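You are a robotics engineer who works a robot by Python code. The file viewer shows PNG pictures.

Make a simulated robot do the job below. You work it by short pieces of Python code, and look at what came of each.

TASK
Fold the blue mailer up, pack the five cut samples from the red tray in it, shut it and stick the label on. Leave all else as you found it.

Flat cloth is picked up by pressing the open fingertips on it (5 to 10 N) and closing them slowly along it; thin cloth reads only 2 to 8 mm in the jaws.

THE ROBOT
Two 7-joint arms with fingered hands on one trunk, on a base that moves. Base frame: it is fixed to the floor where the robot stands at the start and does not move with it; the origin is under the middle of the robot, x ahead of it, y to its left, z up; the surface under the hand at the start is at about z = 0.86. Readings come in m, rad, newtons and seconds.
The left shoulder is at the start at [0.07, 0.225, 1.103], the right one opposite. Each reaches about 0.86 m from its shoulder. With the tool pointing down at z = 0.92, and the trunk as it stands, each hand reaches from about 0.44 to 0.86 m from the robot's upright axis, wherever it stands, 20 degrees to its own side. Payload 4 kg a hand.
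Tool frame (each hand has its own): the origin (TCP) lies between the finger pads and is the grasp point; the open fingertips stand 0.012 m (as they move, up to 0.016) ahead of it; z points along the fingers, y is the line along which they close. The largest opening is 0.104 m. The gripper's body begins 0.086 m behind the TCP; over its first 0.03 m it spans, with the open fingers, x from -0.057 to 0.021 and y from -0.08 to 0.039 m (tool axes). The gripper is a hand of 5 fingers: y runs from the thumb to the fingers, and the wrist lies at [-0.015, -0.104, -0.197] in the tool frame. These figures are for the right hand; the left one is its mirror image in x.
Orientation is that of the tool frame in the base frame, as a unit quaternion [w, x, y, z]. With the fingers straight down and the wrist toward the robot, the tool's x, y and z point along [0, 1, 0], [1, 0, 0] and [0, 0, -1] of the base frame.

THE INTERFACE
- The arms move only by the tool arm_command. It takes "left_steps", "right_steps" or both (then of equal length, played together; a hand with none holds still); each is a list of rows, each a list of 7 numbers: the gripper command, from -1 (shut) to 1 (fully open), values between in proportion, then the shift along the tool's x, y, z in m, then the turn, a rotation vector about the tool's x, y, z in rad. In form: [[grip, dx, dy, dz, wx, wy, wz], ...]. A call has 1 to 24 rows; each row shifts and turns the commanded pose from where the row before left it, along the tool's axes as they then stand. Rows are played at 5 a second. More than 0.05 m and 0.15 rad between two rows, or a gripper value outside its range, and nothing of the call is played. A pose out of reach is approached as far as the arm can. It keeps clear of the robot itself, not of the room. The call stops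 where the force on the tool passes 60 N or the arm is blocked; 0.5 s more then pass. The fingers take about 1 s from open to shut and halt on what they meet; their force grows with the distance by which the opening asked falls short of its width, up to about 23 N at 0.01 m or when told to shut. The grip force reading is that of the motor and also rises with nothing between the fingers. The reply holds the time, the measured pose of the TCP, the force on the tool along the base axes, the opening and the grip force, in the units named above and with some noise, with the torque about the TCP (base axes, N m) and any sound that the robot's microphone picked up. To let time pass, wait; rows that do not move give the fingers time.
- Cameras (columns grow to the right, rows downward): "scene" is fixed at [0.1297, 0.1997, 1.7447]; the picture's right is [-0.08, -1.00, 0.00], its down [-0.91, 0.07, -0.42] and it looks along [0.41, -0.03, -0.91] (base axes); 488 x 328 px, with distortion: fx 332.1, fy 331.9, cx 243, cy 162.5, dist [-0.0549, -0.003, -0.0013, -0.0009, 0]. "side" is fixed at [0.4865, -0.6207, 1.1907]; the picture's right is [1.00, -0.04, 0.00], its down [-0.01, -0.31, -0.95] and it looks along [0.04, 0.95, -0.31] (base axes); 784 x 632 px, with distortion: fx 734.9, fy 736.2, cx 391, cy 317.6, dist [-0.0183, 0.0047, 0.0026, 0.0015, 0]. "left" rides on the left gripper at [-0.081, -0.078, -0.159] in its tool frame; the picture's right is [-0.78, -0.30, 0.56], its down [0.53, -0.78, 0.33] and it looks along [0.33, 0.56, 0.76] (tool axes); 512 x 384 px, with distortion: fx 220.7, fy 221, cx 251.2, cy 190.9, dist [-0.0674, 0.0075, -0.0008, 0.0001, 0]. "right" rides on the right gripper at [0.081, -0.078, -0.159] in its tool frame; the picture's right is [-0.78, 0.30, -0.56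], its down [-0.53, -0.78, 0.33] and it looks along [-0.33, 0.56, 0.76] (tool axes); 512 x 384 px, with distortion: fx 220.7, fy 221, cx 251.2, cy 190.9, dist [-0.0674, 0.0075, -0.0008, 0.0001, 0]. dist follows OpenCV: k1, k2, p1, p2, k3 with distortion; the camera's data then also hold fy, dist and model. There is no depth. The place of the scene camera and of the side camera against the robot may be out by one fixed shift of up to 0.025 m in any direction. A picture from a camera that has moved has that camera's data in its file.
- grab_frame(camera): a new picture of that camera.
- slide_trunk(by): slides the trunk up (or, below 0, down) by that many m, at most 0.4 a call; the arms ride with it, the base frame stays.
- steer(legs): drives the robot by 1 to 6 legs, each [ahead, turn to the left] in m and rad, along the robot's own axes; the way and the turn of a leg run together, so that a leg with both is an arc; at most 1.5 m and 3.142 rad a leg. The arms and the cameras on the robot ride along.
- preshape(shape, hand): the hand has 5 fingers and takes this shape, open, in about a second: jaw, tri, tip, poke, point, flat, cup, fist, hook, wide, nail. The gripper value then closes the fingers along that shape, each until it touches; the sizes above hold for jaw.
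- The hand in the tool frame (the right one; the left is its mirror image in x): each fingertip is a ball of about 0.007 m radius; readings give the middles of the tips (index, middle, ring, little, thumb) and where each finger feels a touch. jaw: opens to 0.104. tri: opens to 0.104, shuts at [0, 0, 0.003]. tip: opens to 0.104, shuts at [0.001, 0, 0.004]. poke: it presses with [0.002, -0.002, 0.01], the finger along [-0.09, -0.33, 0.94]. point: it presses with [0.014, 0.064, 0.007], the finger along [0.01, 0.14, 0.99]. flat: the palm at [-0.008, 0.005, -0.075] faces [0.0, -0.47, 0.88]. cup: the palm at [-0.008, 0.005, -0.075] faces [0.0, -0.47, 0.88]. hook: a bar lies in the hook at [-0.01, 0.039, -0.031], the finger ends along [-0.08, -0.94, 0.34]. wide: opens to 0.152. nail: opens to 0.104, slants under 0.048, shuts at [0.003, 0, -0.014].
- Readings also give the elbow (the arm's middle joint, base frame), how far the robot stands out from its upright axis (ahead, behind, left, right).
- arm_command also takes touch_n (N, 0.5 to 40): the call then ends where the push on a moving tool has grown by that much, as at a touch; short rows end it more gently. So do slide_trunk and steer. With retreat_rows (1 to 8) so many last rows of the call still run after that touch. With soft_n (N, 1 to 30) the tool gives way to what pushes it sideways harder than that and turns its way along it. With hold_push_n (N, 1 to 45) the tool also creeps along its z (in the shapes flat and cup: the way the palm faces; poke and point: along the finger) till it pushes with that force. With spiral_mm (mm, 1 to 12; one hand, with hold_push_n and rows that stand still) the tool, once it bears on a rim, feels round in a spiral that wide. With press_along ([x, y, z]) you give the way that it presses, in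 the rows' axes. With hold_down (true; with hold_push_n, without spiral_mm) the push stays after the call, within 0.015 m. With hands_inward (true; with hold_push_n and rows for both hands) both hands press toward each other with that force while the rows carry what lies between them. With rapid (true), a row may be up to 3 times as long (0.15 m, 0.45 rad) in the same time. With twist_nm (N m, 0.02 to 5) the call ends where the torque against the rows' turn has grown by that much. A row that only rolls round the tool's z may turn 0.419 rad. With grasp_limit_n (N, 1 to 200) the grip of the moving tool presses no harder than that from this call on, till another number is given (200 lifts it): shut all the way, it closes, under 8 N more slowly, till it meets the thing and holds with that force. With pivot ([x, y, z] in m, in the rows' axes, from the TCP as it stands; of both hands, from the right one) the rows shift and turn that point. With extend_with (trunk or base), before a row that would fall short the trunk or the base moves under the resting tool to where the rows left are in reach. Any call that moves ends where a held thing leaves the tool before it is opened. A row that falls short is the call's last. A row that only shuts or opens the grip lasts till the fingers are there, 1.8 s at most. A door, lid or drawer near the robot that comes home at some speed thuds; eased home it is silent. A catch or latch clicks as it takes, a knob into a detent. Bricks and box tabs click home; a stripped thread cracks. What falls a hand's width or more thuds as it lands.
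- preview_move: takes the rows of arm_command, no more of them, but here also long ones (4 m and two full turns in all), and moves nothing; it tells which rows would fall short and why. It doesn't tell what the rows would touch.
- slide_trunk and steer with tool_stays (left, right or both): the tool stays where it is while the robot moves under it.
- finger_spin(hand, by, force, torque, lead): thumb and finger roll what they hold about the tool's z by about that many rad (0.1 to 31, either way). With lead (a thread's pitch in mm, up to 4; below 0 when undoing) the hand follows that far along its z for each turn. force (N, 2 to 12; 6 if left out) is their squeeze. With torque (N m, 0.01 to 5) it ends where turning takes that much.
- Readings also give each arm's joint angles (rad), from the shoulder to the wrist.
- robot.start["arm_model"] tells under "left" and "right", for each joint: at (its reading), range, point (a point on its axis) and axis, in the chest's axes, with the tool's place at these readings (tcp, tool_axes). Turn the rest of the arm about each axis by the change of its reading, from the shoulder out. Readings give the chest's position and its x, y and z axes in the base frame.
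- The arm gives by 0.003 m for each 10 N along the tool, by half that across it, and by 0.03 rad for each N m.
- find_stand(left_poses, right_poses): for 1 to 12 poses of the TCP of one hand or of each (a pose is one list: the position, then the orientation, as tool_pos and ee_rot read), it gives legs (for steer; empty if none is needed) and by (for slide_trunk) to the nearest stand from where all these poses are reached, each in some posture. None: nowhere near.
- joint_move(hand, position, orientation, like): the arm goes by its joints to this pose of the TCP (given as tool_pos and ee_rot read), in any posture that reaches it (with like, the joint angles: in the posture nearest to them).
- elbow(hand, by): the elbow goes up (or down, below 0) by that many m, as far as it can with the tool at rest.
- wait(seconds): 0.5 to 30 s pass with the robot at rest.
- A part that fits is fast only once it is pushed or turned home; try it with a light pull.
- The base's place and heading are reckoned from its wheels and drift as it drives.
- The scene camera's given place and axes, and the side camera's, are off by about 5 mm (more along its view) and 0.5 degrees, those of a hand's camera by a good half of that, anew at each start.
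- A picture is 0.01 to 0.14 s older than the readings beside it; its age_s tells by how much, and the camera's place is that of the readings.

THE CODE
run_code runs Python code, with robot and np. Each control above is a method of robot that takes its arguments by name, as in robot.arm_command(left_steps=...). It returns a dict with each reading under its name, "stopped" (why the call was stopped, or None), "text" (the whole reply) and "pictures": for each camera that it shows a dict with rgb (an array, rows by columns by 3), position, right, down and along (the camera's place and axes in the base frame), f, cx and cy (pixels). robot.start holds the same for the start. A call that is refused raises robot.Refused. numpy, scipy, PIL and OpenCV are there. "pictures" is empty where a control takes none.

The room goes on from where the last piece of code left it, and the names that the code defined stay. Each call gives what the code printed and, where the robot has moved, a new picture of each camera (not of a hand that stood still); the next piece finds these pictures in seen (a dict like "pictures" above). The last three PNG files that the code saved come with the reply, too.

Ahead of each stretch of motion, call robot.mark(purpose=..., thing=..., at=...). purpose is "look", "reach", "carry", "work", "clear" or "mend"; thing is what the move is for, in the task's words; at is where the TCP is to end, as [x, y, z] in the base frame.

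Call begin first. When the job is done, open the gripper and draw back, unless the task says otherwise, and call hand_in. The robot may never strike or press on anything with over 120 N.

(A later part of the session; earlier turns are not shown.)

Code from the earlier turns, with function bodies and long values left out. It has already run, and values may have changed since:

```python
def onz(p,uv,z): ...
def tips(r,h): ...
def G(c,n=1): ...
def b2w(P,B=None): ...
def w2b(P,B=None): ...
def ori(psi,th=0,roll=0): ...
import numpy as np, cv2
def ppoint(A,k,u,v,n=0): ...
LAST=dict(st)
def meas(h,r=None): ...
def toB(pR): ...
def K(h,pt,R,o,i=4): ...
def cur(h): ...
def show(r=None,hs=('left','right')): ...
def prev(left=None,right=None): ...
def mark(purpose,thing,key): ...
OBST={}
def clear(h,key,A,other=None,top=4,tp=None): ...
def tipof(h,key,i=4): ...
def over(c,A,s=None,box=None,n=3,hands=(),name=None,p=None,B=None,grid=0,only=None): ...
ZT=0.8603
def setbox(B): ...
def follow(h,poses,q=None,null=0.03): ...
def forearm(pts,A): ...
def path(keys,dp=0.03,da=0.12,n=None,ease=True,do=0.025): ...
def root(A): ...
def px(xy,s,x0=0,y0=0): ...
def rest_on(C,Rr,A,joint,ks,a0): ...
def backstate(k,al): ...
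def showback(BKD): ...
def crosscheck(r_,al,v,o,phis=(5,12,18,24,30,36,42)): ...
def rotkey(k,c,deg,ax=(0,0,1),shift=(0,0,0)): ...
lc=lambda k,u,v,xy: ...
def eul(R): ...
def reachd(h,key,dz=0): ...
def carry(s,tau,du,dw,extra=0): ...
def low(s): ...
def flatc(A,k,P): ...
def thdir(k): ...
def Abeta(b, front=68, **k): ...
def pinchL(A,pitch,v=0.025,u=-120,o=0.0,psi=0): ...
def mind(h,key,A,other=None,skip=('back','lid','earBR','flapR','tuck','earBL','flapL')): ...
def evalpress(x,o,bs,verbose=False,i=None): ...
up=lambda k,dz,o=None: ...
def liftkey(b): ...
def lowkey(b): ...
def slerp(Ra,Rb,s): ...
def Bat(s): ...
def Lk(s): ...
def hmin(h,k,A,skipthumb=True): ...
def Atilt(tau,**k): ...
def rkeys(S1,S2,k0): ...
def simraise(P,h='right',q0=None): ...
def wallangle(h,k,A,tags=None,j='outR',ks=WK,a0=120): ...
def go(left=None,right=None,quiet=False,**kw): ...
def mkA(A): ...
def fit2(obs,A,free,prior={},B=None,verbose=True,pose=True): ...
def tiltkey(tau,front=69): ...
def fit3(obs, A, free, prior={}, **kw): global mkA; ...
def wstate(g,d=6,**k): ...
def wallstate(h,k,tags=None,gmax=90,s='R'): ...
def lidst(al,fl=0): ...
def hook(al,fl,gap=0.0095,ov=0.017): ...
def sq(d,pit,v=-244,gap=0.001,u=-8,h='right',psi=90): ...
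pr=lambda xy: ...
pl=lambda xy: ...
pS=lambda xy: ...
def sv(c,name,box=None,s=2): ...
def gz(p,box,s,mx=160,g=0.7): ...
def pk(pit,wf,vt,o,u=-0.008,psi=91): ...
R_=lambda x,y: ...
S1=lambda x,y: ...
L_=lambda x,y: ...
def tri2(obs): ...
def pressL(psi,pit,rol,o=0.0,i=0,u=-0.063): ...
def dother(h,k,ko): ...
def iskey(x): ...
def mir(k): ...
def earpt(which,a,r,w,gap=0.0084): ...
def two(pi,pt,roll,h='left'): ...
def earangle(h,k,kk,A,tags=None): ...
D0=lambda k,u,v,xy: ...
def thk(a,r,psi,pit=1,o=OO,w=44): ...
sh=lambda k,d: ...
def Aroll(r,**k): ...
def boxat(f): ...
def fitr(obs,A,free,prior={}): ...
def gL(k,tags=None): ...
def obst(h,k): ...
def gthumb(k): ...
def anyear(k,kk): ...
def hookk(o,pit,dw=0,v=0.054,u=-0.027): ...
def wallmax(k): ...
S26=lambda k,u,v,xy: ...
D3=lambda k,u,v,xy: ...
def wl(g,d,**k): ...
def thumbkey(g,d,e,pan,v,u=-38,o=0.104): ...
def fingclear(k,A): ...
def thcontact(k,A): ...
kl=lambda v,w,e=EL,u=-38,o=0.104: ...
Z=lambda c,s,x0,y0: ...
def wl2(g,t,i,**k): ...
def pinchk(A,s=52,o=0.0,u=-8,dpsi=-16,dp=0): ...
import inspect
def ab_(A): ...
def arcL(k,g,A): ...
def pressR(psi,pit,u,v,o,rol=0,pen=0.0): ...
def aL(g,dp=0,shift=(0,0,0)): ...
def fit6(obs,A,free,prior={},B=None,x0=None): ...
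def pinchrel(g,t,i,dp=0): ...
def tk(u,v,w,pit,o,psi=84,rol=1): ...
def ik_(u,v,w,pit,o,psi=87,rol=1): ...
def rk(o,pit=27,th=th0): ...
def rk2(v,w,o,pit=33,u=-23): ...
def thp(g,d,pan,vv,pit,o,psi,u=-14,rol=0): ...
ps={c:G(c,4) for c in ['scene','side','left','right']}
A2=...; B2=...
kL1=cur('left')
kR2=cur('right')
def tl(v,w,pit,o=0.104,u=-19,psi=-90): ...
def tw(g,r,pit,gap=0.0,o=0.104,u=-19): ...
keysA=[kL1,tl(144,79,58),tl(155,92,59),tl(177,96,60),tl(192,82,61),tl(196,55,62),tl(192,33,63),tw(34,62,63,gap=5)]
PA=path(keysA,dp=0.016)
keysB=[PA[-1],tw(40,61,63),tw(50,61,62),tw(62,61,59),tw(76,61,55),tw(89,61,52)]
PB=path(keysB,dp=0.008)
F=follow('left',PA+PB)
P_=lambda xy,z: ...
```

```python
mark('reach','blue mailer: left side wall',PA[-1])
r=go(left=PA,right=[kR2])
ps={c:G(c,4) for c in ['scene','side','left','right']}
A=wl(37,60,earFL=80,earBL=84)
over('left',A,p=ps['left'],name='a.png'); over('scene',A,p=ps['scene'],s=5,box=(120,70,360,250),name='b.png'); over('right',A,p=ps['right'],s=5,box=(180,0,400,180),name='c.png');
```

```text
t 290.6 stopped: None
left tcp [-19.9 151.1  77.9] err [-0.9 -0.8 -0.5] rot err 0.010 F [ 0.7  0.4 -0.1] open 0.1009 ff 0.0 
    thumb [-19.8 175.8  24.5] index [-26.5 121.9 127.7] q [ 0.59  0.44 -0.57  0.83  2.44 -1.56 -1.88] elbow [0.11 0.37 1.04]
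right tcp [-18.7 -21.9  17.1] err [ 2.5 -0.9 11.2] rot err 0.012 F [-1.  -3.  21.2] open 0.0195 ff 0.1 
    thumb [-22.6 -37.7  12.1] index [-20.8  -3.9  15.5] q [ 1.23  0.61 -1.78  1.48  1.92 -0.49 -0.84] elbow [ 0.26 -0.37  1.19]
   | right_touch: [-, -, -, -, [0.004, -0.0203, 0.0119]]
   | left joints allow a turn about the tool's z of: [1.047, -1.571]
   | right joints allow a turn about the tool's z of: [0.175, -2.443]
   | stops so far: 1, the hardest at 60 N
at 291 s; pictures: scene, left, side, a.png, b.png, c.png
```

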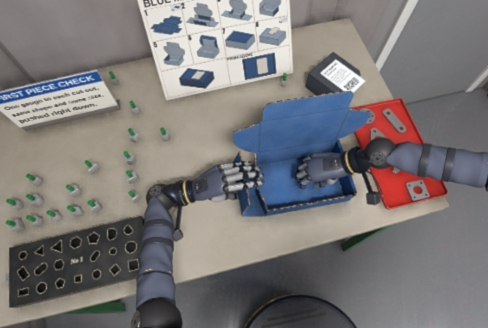

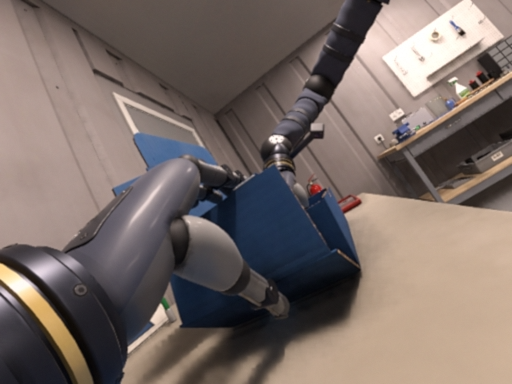

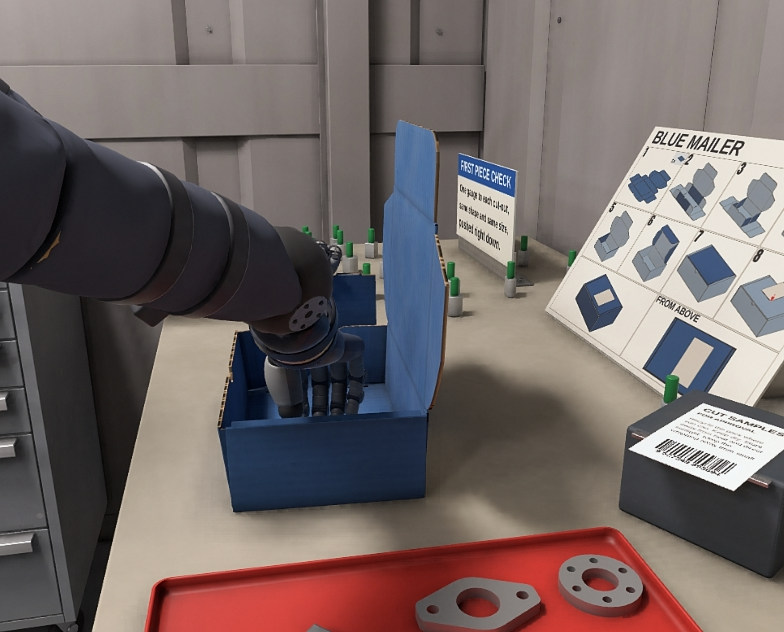

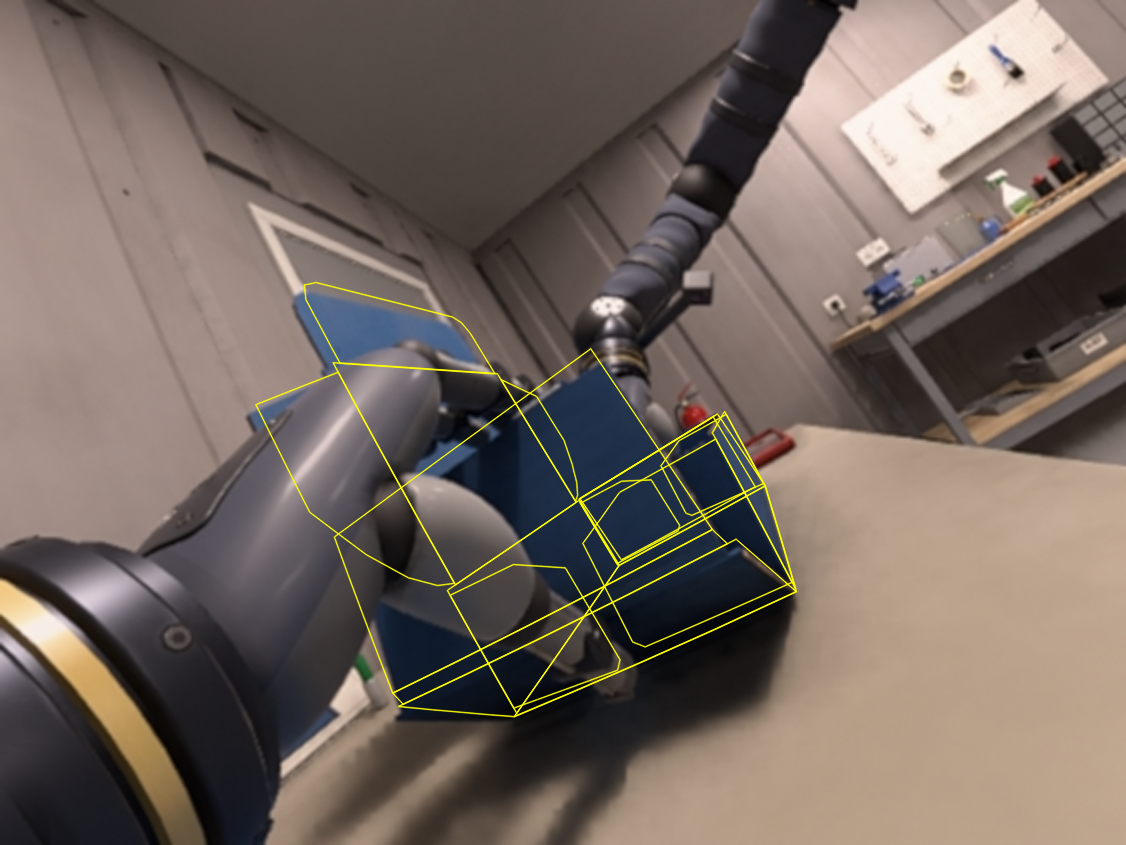

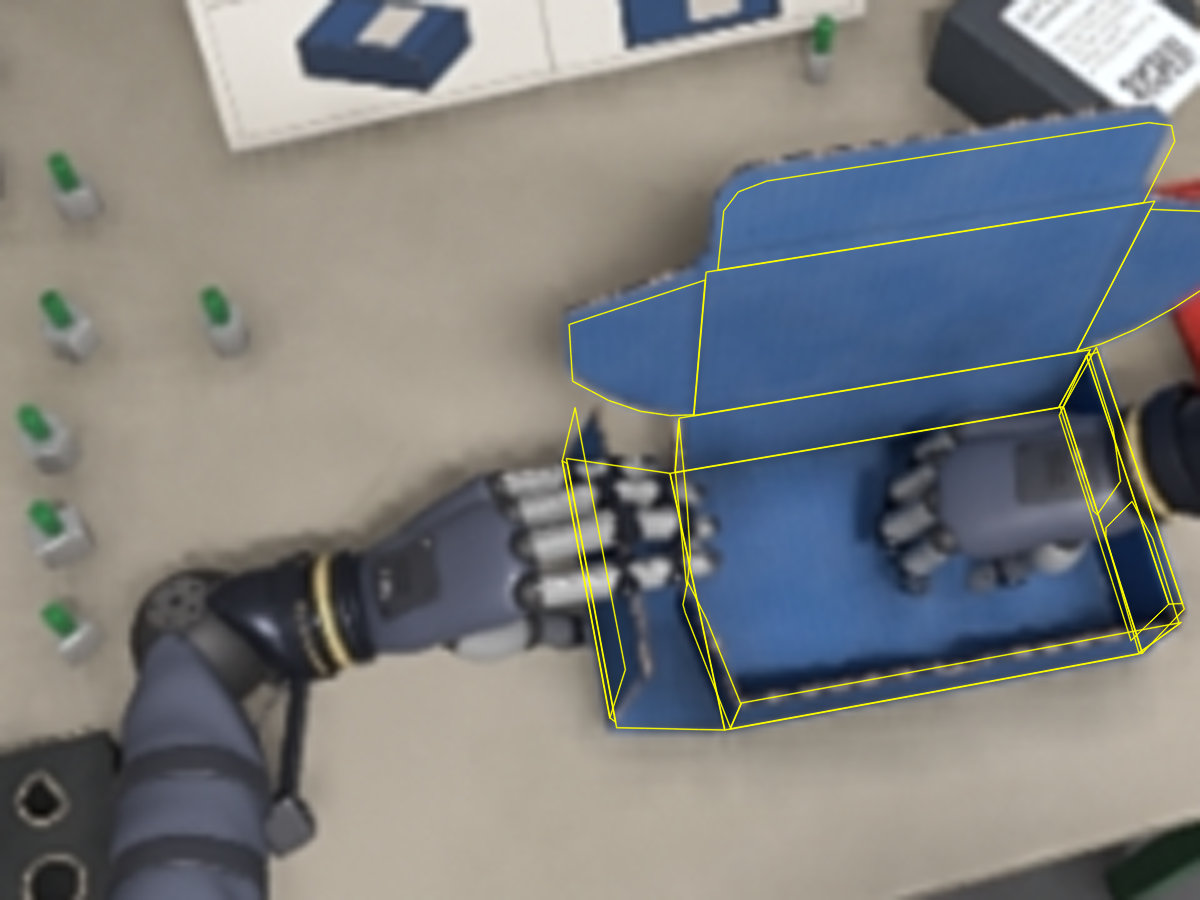

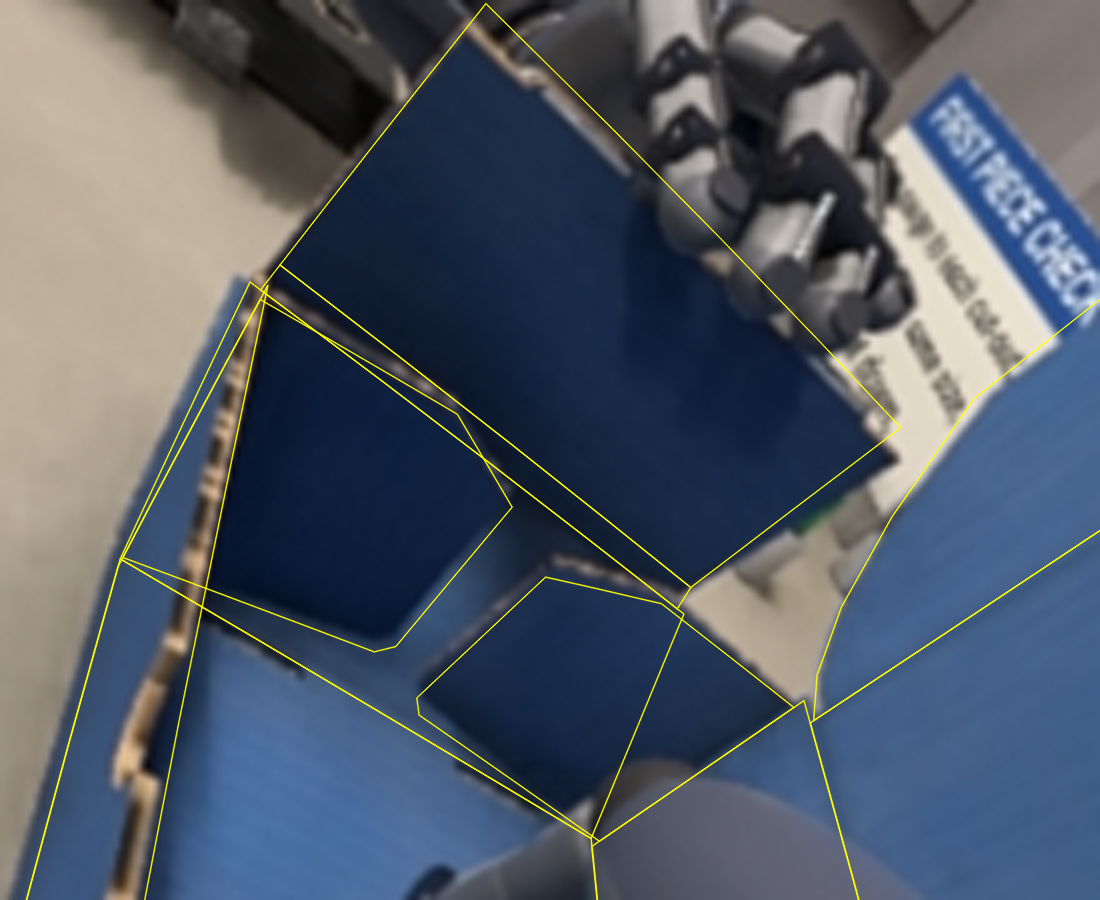

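```python
keysB=[cur('left'),tw(38,61,63),tw(50,61,62),tw(62,61,59),tw(76,61,55),tw(88,61,52)]
PB=path(keysB,dp=0.007)
mark('work','blue mailer: left side wall',PB[-1])
r=go(left=PB,touch_n=6); show(r,['right'])
ps={c:G(c,4) for c in ['scene','side','left','right']}
A=wl(88,68,earFL=89,earBL=89)
over('left',A,p=ps['left'],name='a.png'); over('scene',A,p=ps['scene'],s=5,box=(120,70,360,250),name='b.png'); over('right',A,p=ps['right'],s=5,box=(180,0,400,180),name='c.png');
```

```text
t 294.0 stopped: None
left tcp [-20.8  92.8 109.1] err [-1.8 -1.  -0.7] rot err 0.014 F [0.  2.2 0.3] open 0.1017 ff 0.0 
    thumb [-19.9 134.5  59.7] index [-27.7  54.5 152.3] q [ 0.6   0.51 -0.66  1.2   2.3  -1.25 -1.65] elbow [0.1  0.39 1.05]
   | left_touch: [-, -, -, -, [0.0005, -0.0578, -0.0002]]
   | right_touch: [-, -, -, -, [0.0041, -0.0211, 0.0123]]
   | left joints allow a turn about the tool's z of: [1.745, -1.047]
   | stops so far: 1, the hardest at 60 N
t 294.0 stopped: None
right tcp [-18.8 -21.6  17.2] err [ 2.5 -0.6 11.3] rot err 0.012 F [-1.7 -2.6 20.9] open 0.0195 ff 0.0 
    thumb [-22.7 -39.4  11.8] index [-20.9  -3.6  15.6] q [ 1.23  0.61 -1.78  1.48  1.92 -0.49 -0.84] elbow [ 0.26 -0.37  1.19]
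   | left_touch: [-, -, -, -, [0.0005, -0.0578, -0.0002]]
   | right_touch: [-, -, -, -, [0.0041, -0.0211, 0.0123]]
   | left joints allow a turn about the tool's z of: [1.745, -1.047]
   | stops so far: 1, the hardest at 60 N
at 294 s; pictures: scene, left, side, a.png, b.png, c.png
```

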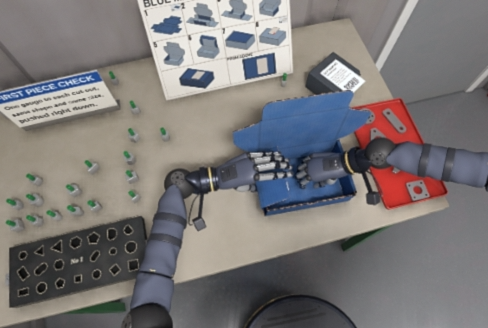

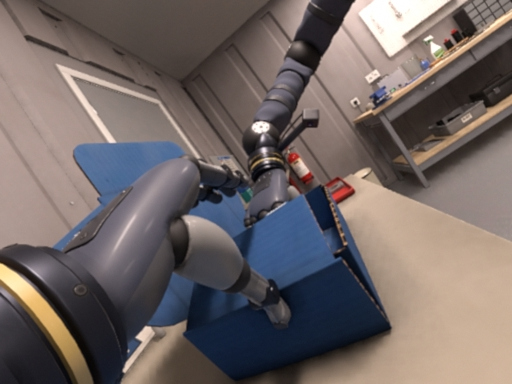

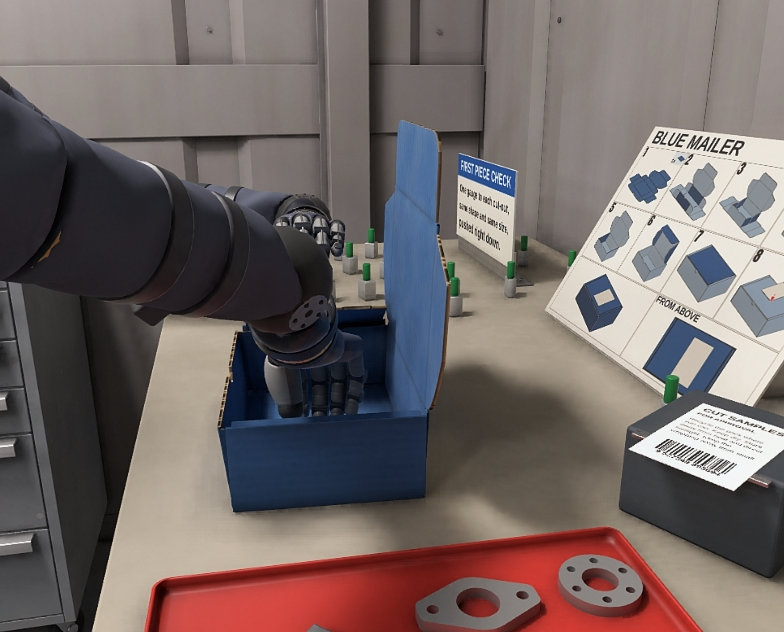

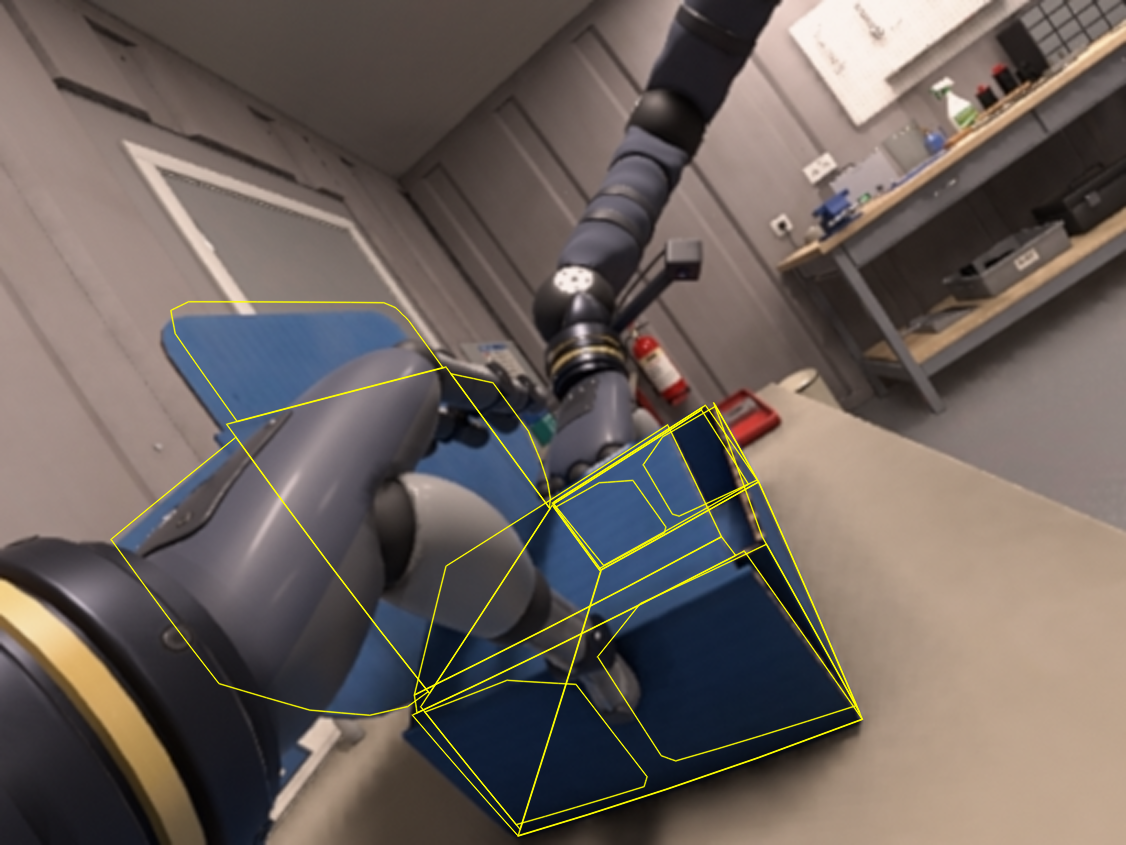

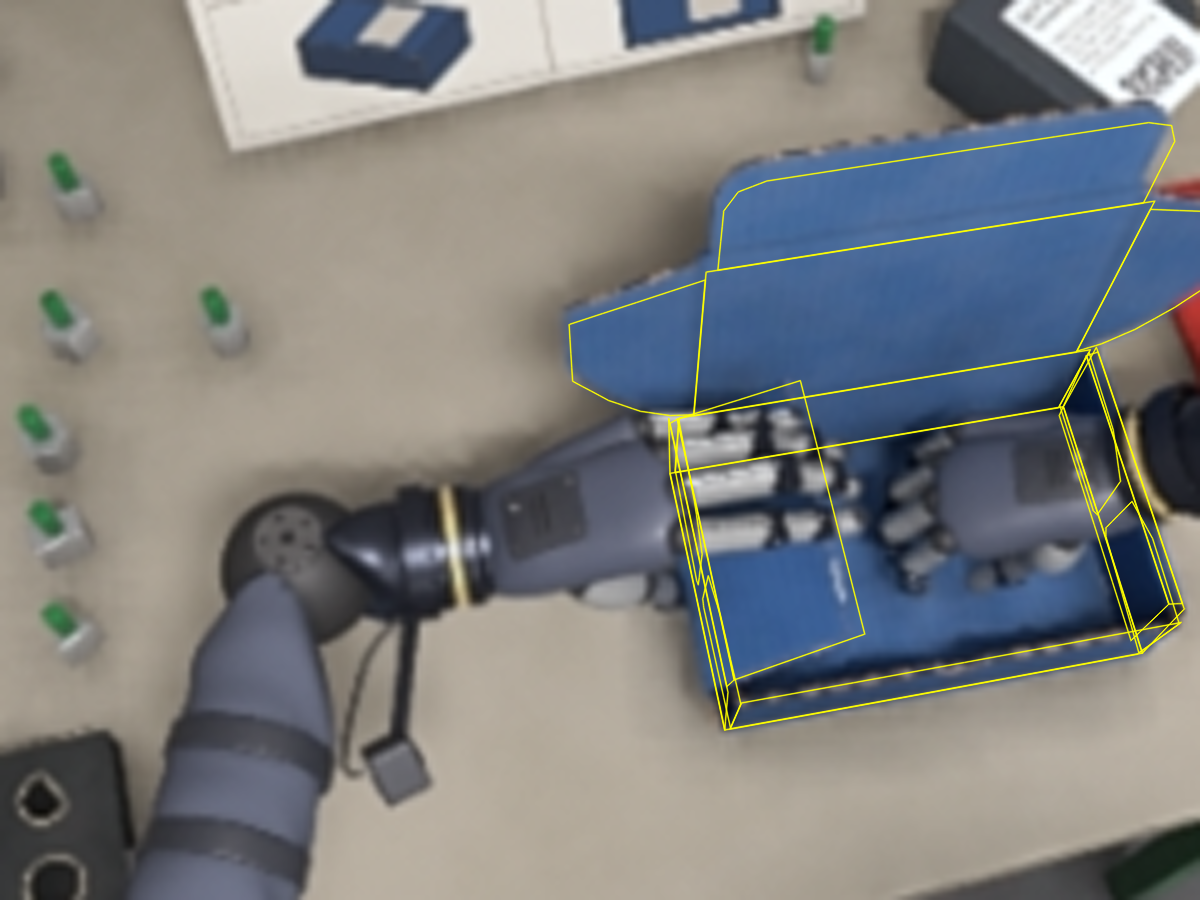

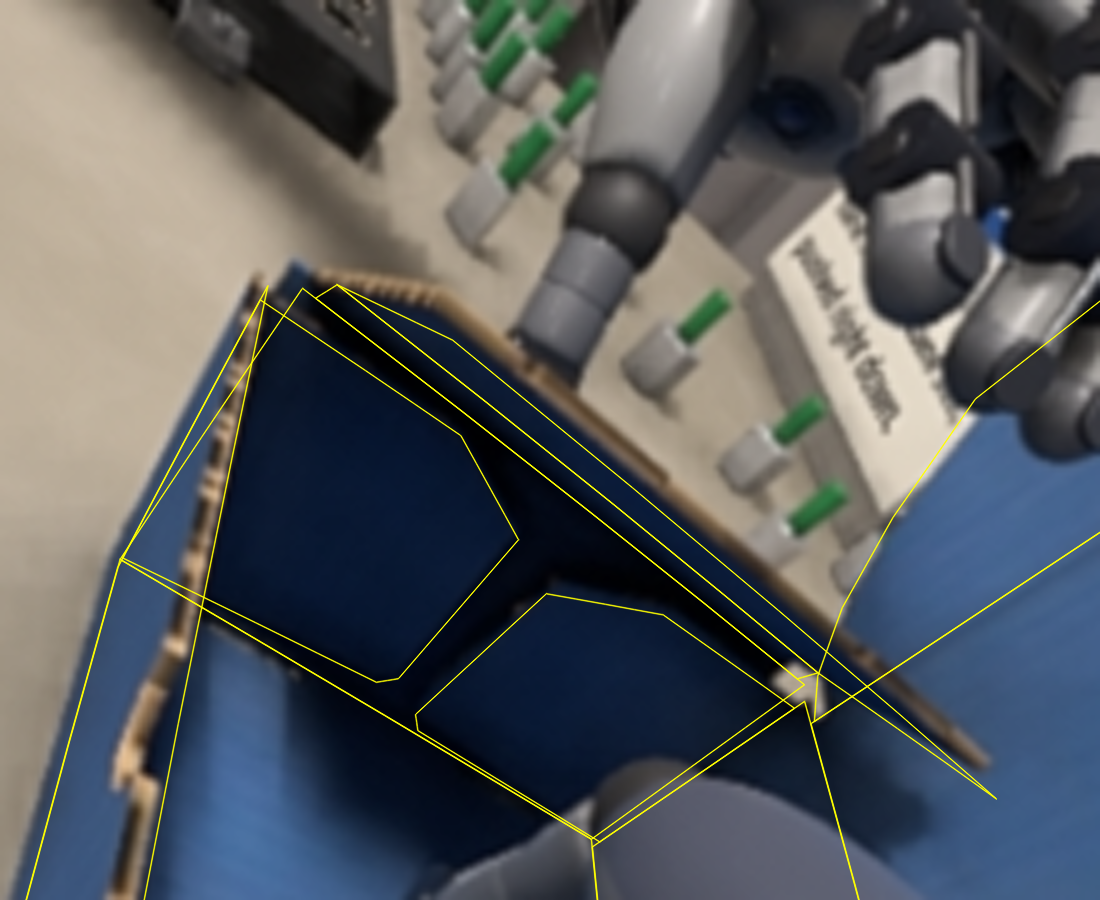

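```python
kL1=cur('left')
SK=[sq(d,pit,v=-(199+s),h='left',gap=-0.001) for d,pit,s in [(66,43,46),(88,32,47),(110,21,49),(130,10,52),(148,0,55),(160,-7,57)]]
for k,A in SK: print(A['topL']*2,np.round(k[0]*1e3),'o %.0f'%(k[2]*1e3),'thumb',np.round(tipof('left',k)*1e3),'mid',np.round(tipof('left',k,1)*1e3),clear('left',k,A,top=9),'| %.0f'%(dother('left',k,kR2)[0]*1e3))
for d in (140,150,155,160,165,170,175,180):
    A=wl(90,d); print(d,np.round(ppoint(A,'inL',40,268.5)*1e3,1),np.round(ppoint(A,'inL',40,273)*1e3,1))
PC=path([kL1]+[k for k,_ in SK[:5]],dp=0.009,da=0.07,do=0.012); print(len(PC),[round(k[2]*1e3) for k in PC]); print([np.round(tipof('left',k)[1:]*1e3) for k in PC])
prev(left=PC)
```

```text
66.0 [-19. 103.  90.] o 52 thumb [-19. 125.  66.] mid [ -8.  76. 109.] outL/thumb3 -1 inL/middle3 -0 earFL/thumb3 1 topL/thumb3 5 inL/middle2 17 outL/thumb2 18 topL/thumb2 18 earBL/thumb3 20 earFL/thumb2 21 | 58
88.0 [-19.  98.  77.] o 55 thumb [-19. 125.  56.] mid [-8. 66. 91.] outL/thumb3 -1 inL/middle3 -0 earFL/thumb3 1 topL/thumb3 12 outL/thumb2 16 topL/thumb2 17 inL/index2 17 earFL/thumb2 18 earBL/thumb3 18 | 46
110.0 [-19.  96.  62.] o 52 thumb [-19. 125.  48.] mid [-8. 63. 70.] outL/thumb3 -1 inL/middle3 -0 earFL/thumb3 1 outL/thumb2 13 earFL/thumb2 15 inL/index2 16 topL/thumb3 16 topL/thumb2 16 earBL/thumb3 18 | 37
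130.0 [-19.  97.  50.] o 46 thumb [-19. 125.  42.] mid [-8. 67. 51.] outL/thumb3 -1 inL/middle3 -0 earFL/thumb3 1 outL/thumb2 10 earFL/thumb2 12 topL/thumb2 14 inL/index2 15 topL/thumb3 16 earBL/thumb3 18 | 30
148.0 [-19. 100.  39.] o 36 thumb [-19. 125.  36.] mid [-8. 75. 35.] outL/thumb3 -1 inL/middle3 -0 earFL/thumb3 1 outL/thumb2 8 earFL/thumb2 10 topL/thumb2 10 inL/index2 14 topL/thumb3 17 earBL/thumb3 18 | 27
160.0 [-19. 104.  32.] o 28 thumb [-19. 125.  32.] mid [-8. 84. 26.] outL/thumb3 -1 inL/middle3 -0 earFL/thumb3 1 outL/thumb2 6 topL/thumb2 7 earFL/thumb2 8 inL/thumb2 13 base/middle3 13 table/middle3 16 | 26
140 [40.  66.7 24.6] [40.  63.9 21.1]
150 [40.  76.5 17. ] [40.  74.2 13.1]
155 [40.  81.8 13.9] [40.  79.9  9.8]
160 [40.  87.3 11.3] [40.  85.8  7.1]
165 [40.  93.1  9.2] [40.  91.9  4.8]
170 [40.  99.   7.6] [40.  98.2  3.1]
175 [ 40.  104.9   6.5] [ 40.  104.6   2. ]
180 [ 40.  111.    5.9] [ 40.  111.    1.4]
17 [98, 87, 75, 63, 53, 52, 53, 54, 54, 53, 52, 50, 48, 45, 42, 38, 36]
[array([128.,  63.]), array([128.,  65.]), array([127.,  67.]), array([126.,  68.]), array([125.,  67.]), array([126.,  63.]), array([126.,  60.]), array([125.,  57.]), array([125.,  54.]), array([125.,  51.]), array([125.,  48.]), array([126.,  46.]), array([126.,  44.]), array([125.,  42.]), array([125.,  40.]), array([125.,  38.]), array([125.,  36.])]
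every row is in reach
left fingertips at the last pose, as now bent (base frame): [[0.406, 0.064, 0.896], [0.423, 0.064, 0.895], [0.44, 0.065, 0.898], [0.455, 0.069, 0.918], [0.401, 0.187, 0.901]]
at 294 s; pictures: scene, side
```

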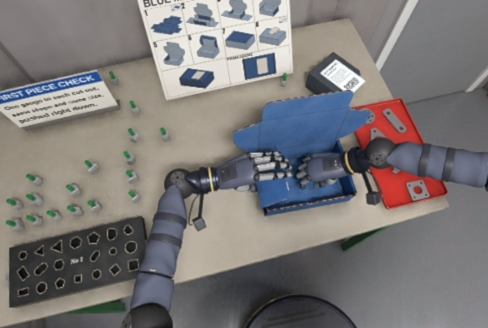

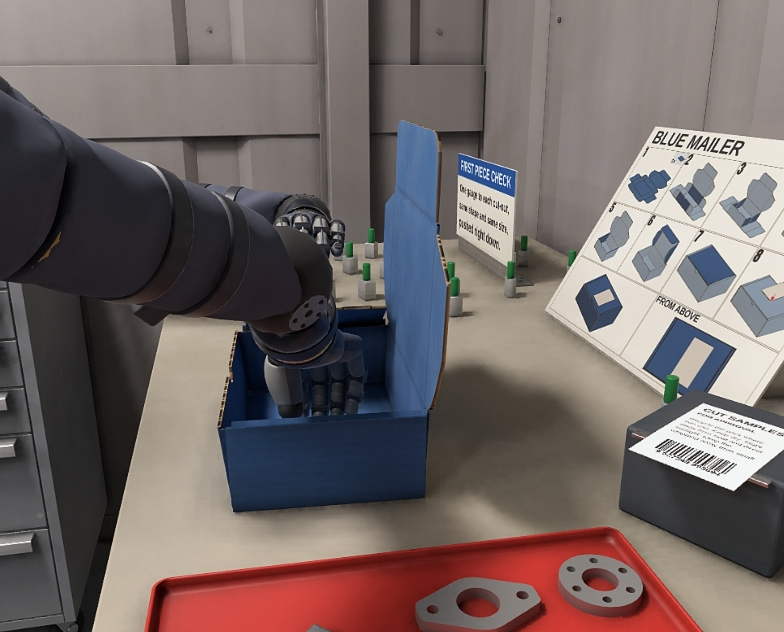

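```python
PC=path([kL1]+[sh(k,(0,dv,0)) for (k,_),dv in zip(SK[:5],(-3,-3,-2,-1,0))],dp=0.009,da=0.07,do=0.012)
mark('work','blue mailer: left inner wall',PC[-1])
r=go(left=PC); show(r,['right']); print(r['left_fingertips'])
ps={c:G(c,4) for c in ['scene','side','left','right']}
A=wl(90,148,earFL=89,earBL=89)
over('left',A,p=ps['left'],name='a.png'); over('scene',A,p=ps['scene'],s=5,box=(170,70,410,250),name='b.png'); over('right',A,p=ps['right'],s=5,box=(180,20,400,200),name='c.png');
```

```text
t 297.9 stopped: None
left tcp [-20.9  98.   39.9] err [-1.9 -2.3  0.8] rot err 0.008 F [-0.5 -2.5  0.9] open 0.0703 ff 4.4 
    thumb [-21.3 133.8  36.3] index [-27.3  53.3  35.2] q [ 0.94  0.55 -1.18  1.43  1.55 -1.1  -0.93] elbow [0.16 0.41 1.12]
   | left_touch: [[-0.0068, 0.04, 0.0065], [0.0114, 0.0382, 0.0081], -, -, -]
   | right_touch: [-, -, -, -, [0.0039, -0.0202, 0.011]]
   | left joints allow a turn about the tool's z of: [2.269, -2.618]
   | stops so far: 1, the hardest at 60 N
t 297.9 stopped: None
right tcp [-18.7 -21.9  16.8] err [ 2.5 -0.9 10.9] rot err 0.012 F [-0.7 -2.6 20. ] open 0.0208 ff 0.2 
    thumb [-22.3 -38.5  12.6] index [-20.8  -3.9  15.2] q [ 1.23  0.61 -1.78  1.48  1.92 -0.49 -0.84] elbow [ 0.26 -0.37  1.19]
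   | left_touch: [[-0.0068, 0.04, 0.0065], [0.0114, 0.0382, 0.0081], -, -, -]
   | right_touch: [-, -, -, -, [0.0039, -0.0202, 0.011]]
   | left joints allow a turn about the tool's z of: [2.269, -2.618]
   | stops so far: 1, the hardest at 60 N
[[-0.0062, 0.0447, 0.0044], [0.0108, 0.0438, 0.004], [0.0273, 0.0404, 0.0], [0.0415, 0.042, -0.0119], [-0.0005, -0.0358, 0.0038]]
at 299 s; pictures: scene, left, side, a.png, b.png, c.png
```

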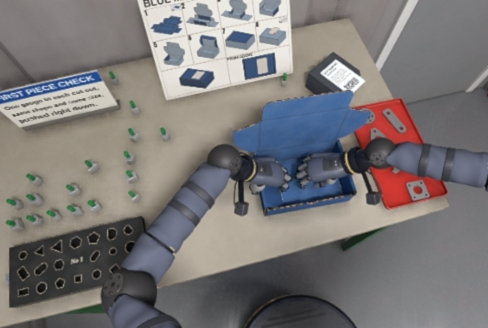

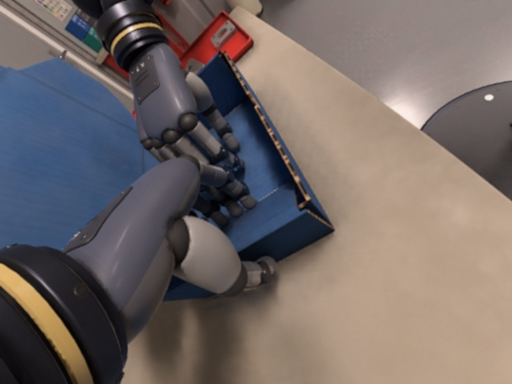

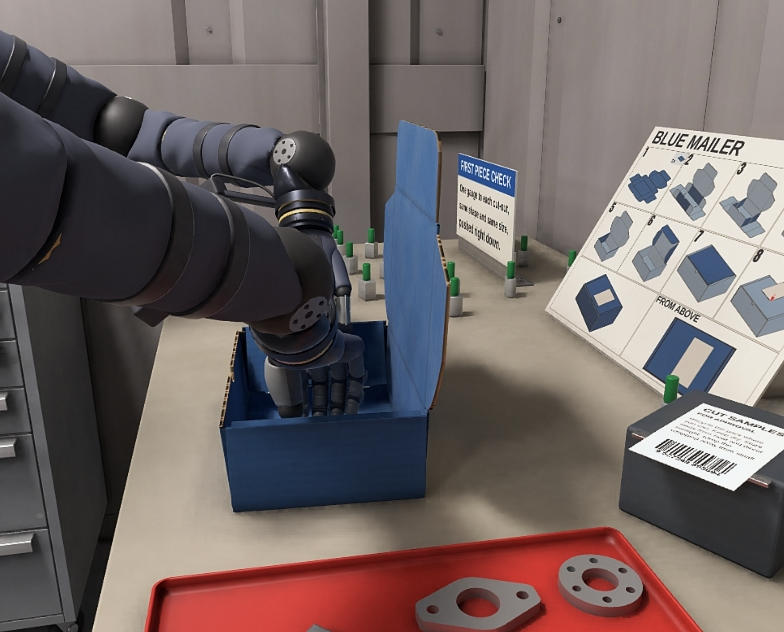

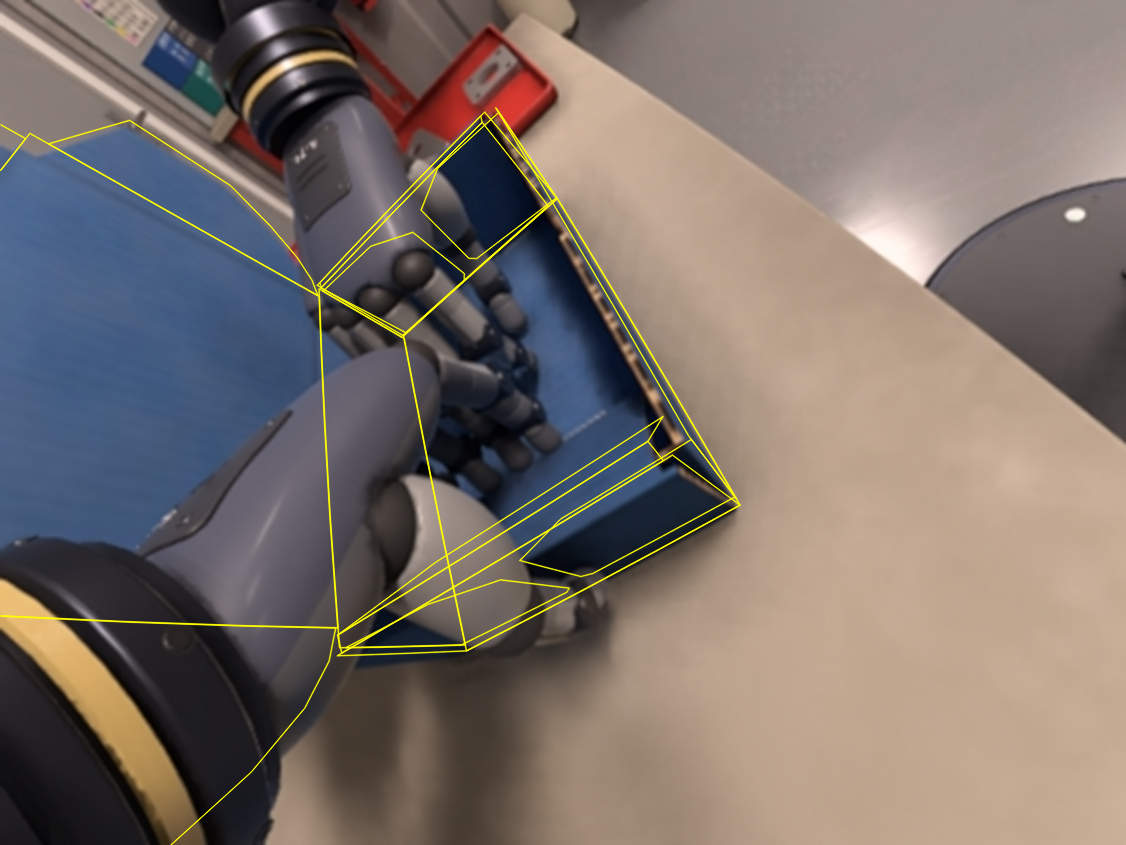

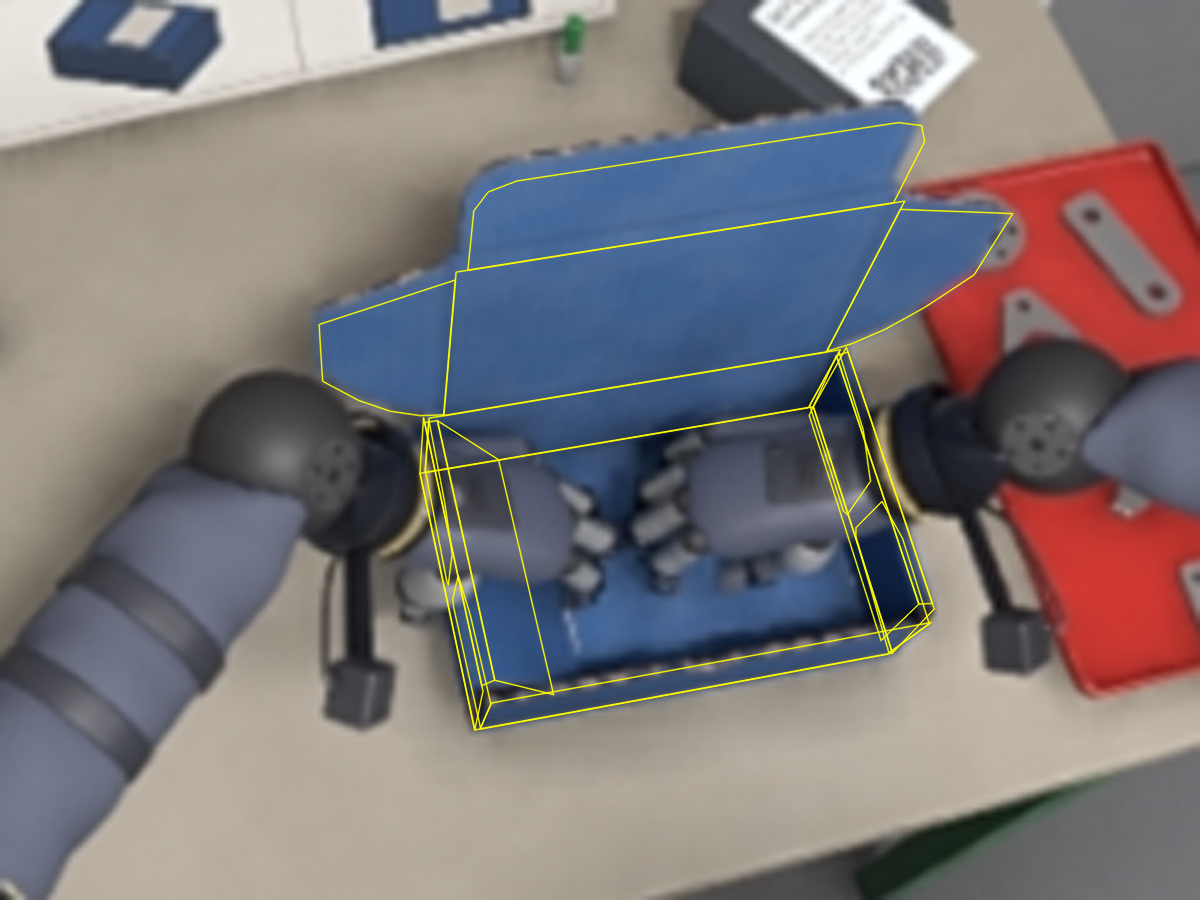

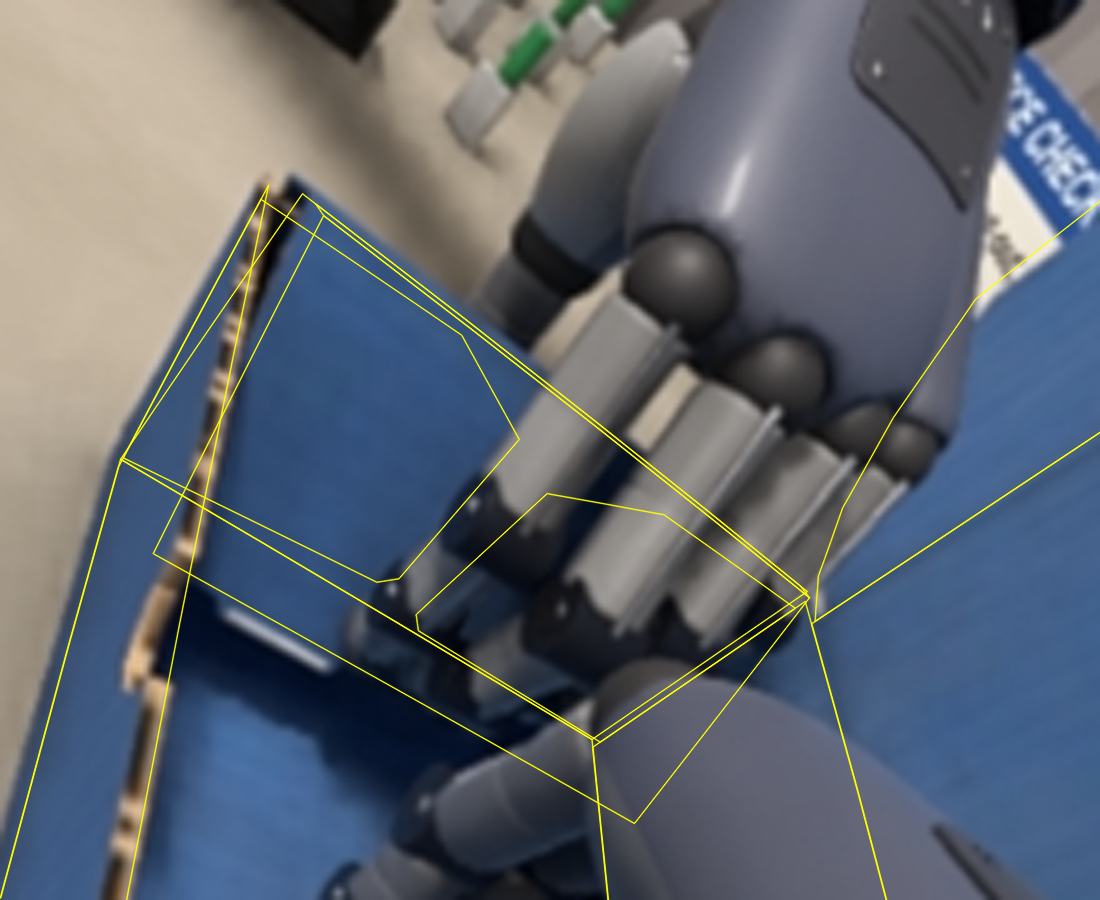

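```python
kL1=cur('left')
k2=(np.array([-0.019,0.107,0.038]),ori(-90,-2,0),0.022)
PD=path([kL1,k2],n=4,ease=False)+[k2]*2
r=go(left=PD); print(r['left_fingertips'])
ps={c:G(c,4) for c in ['scene','side','left','right']}
A=wl(90,160,earFL=89,earBL=89)
over('left',A,p=ps['left'],name='a.png'); over('right',A,p=ps['right'],s=5,box=(180,20,400,200),name='c.png');
```

```text
t 302.5 stopped: None
left tcp [-20.8 109.1  36. ] err [-1.8  2.1 -2. ] rot err 0.009 F [0.1 5.9 2.4] open 0.0243 ff 9.1 
    thumb [-20.5 125.5  34.7] index [-26.6  92.   32.1] q [ 0.95  0.56 -1.19  1.43  1.53 -1.12 -0.92] elbow [0.16 0.41 1.12]
   | left_mean force: [-1.21, 5.17, 1.24]
   | left_touch: [[-0.0057, 0.0117, 0.0056], [0.0106, 0.0118, 0.005], [0.0267, 0.0109, 0.0019], -, [0.0009, -0.0111, 0.0017]]
   | right_mean force: [-0.73, -2.61, 20.79]
   | right_touch: [-, -, -, -, [0.0034, -0.0208, 0.0112]]
   | left joints allow a turn about the tool's z of: [2.269, -2.618]
   | stops so far: 1, the hardest at 60 N
[[-0.0057, 0.0173, 0.0032], [0.0114, 0.0179, 0.0021], [0.027, 0.0165, 0.0002], [0.0417, 0.0196, -0.0114], [0.0003, -0.0163, 0.002]]
at 302 s; pictures: scene, left, side, a.png, c.png
```

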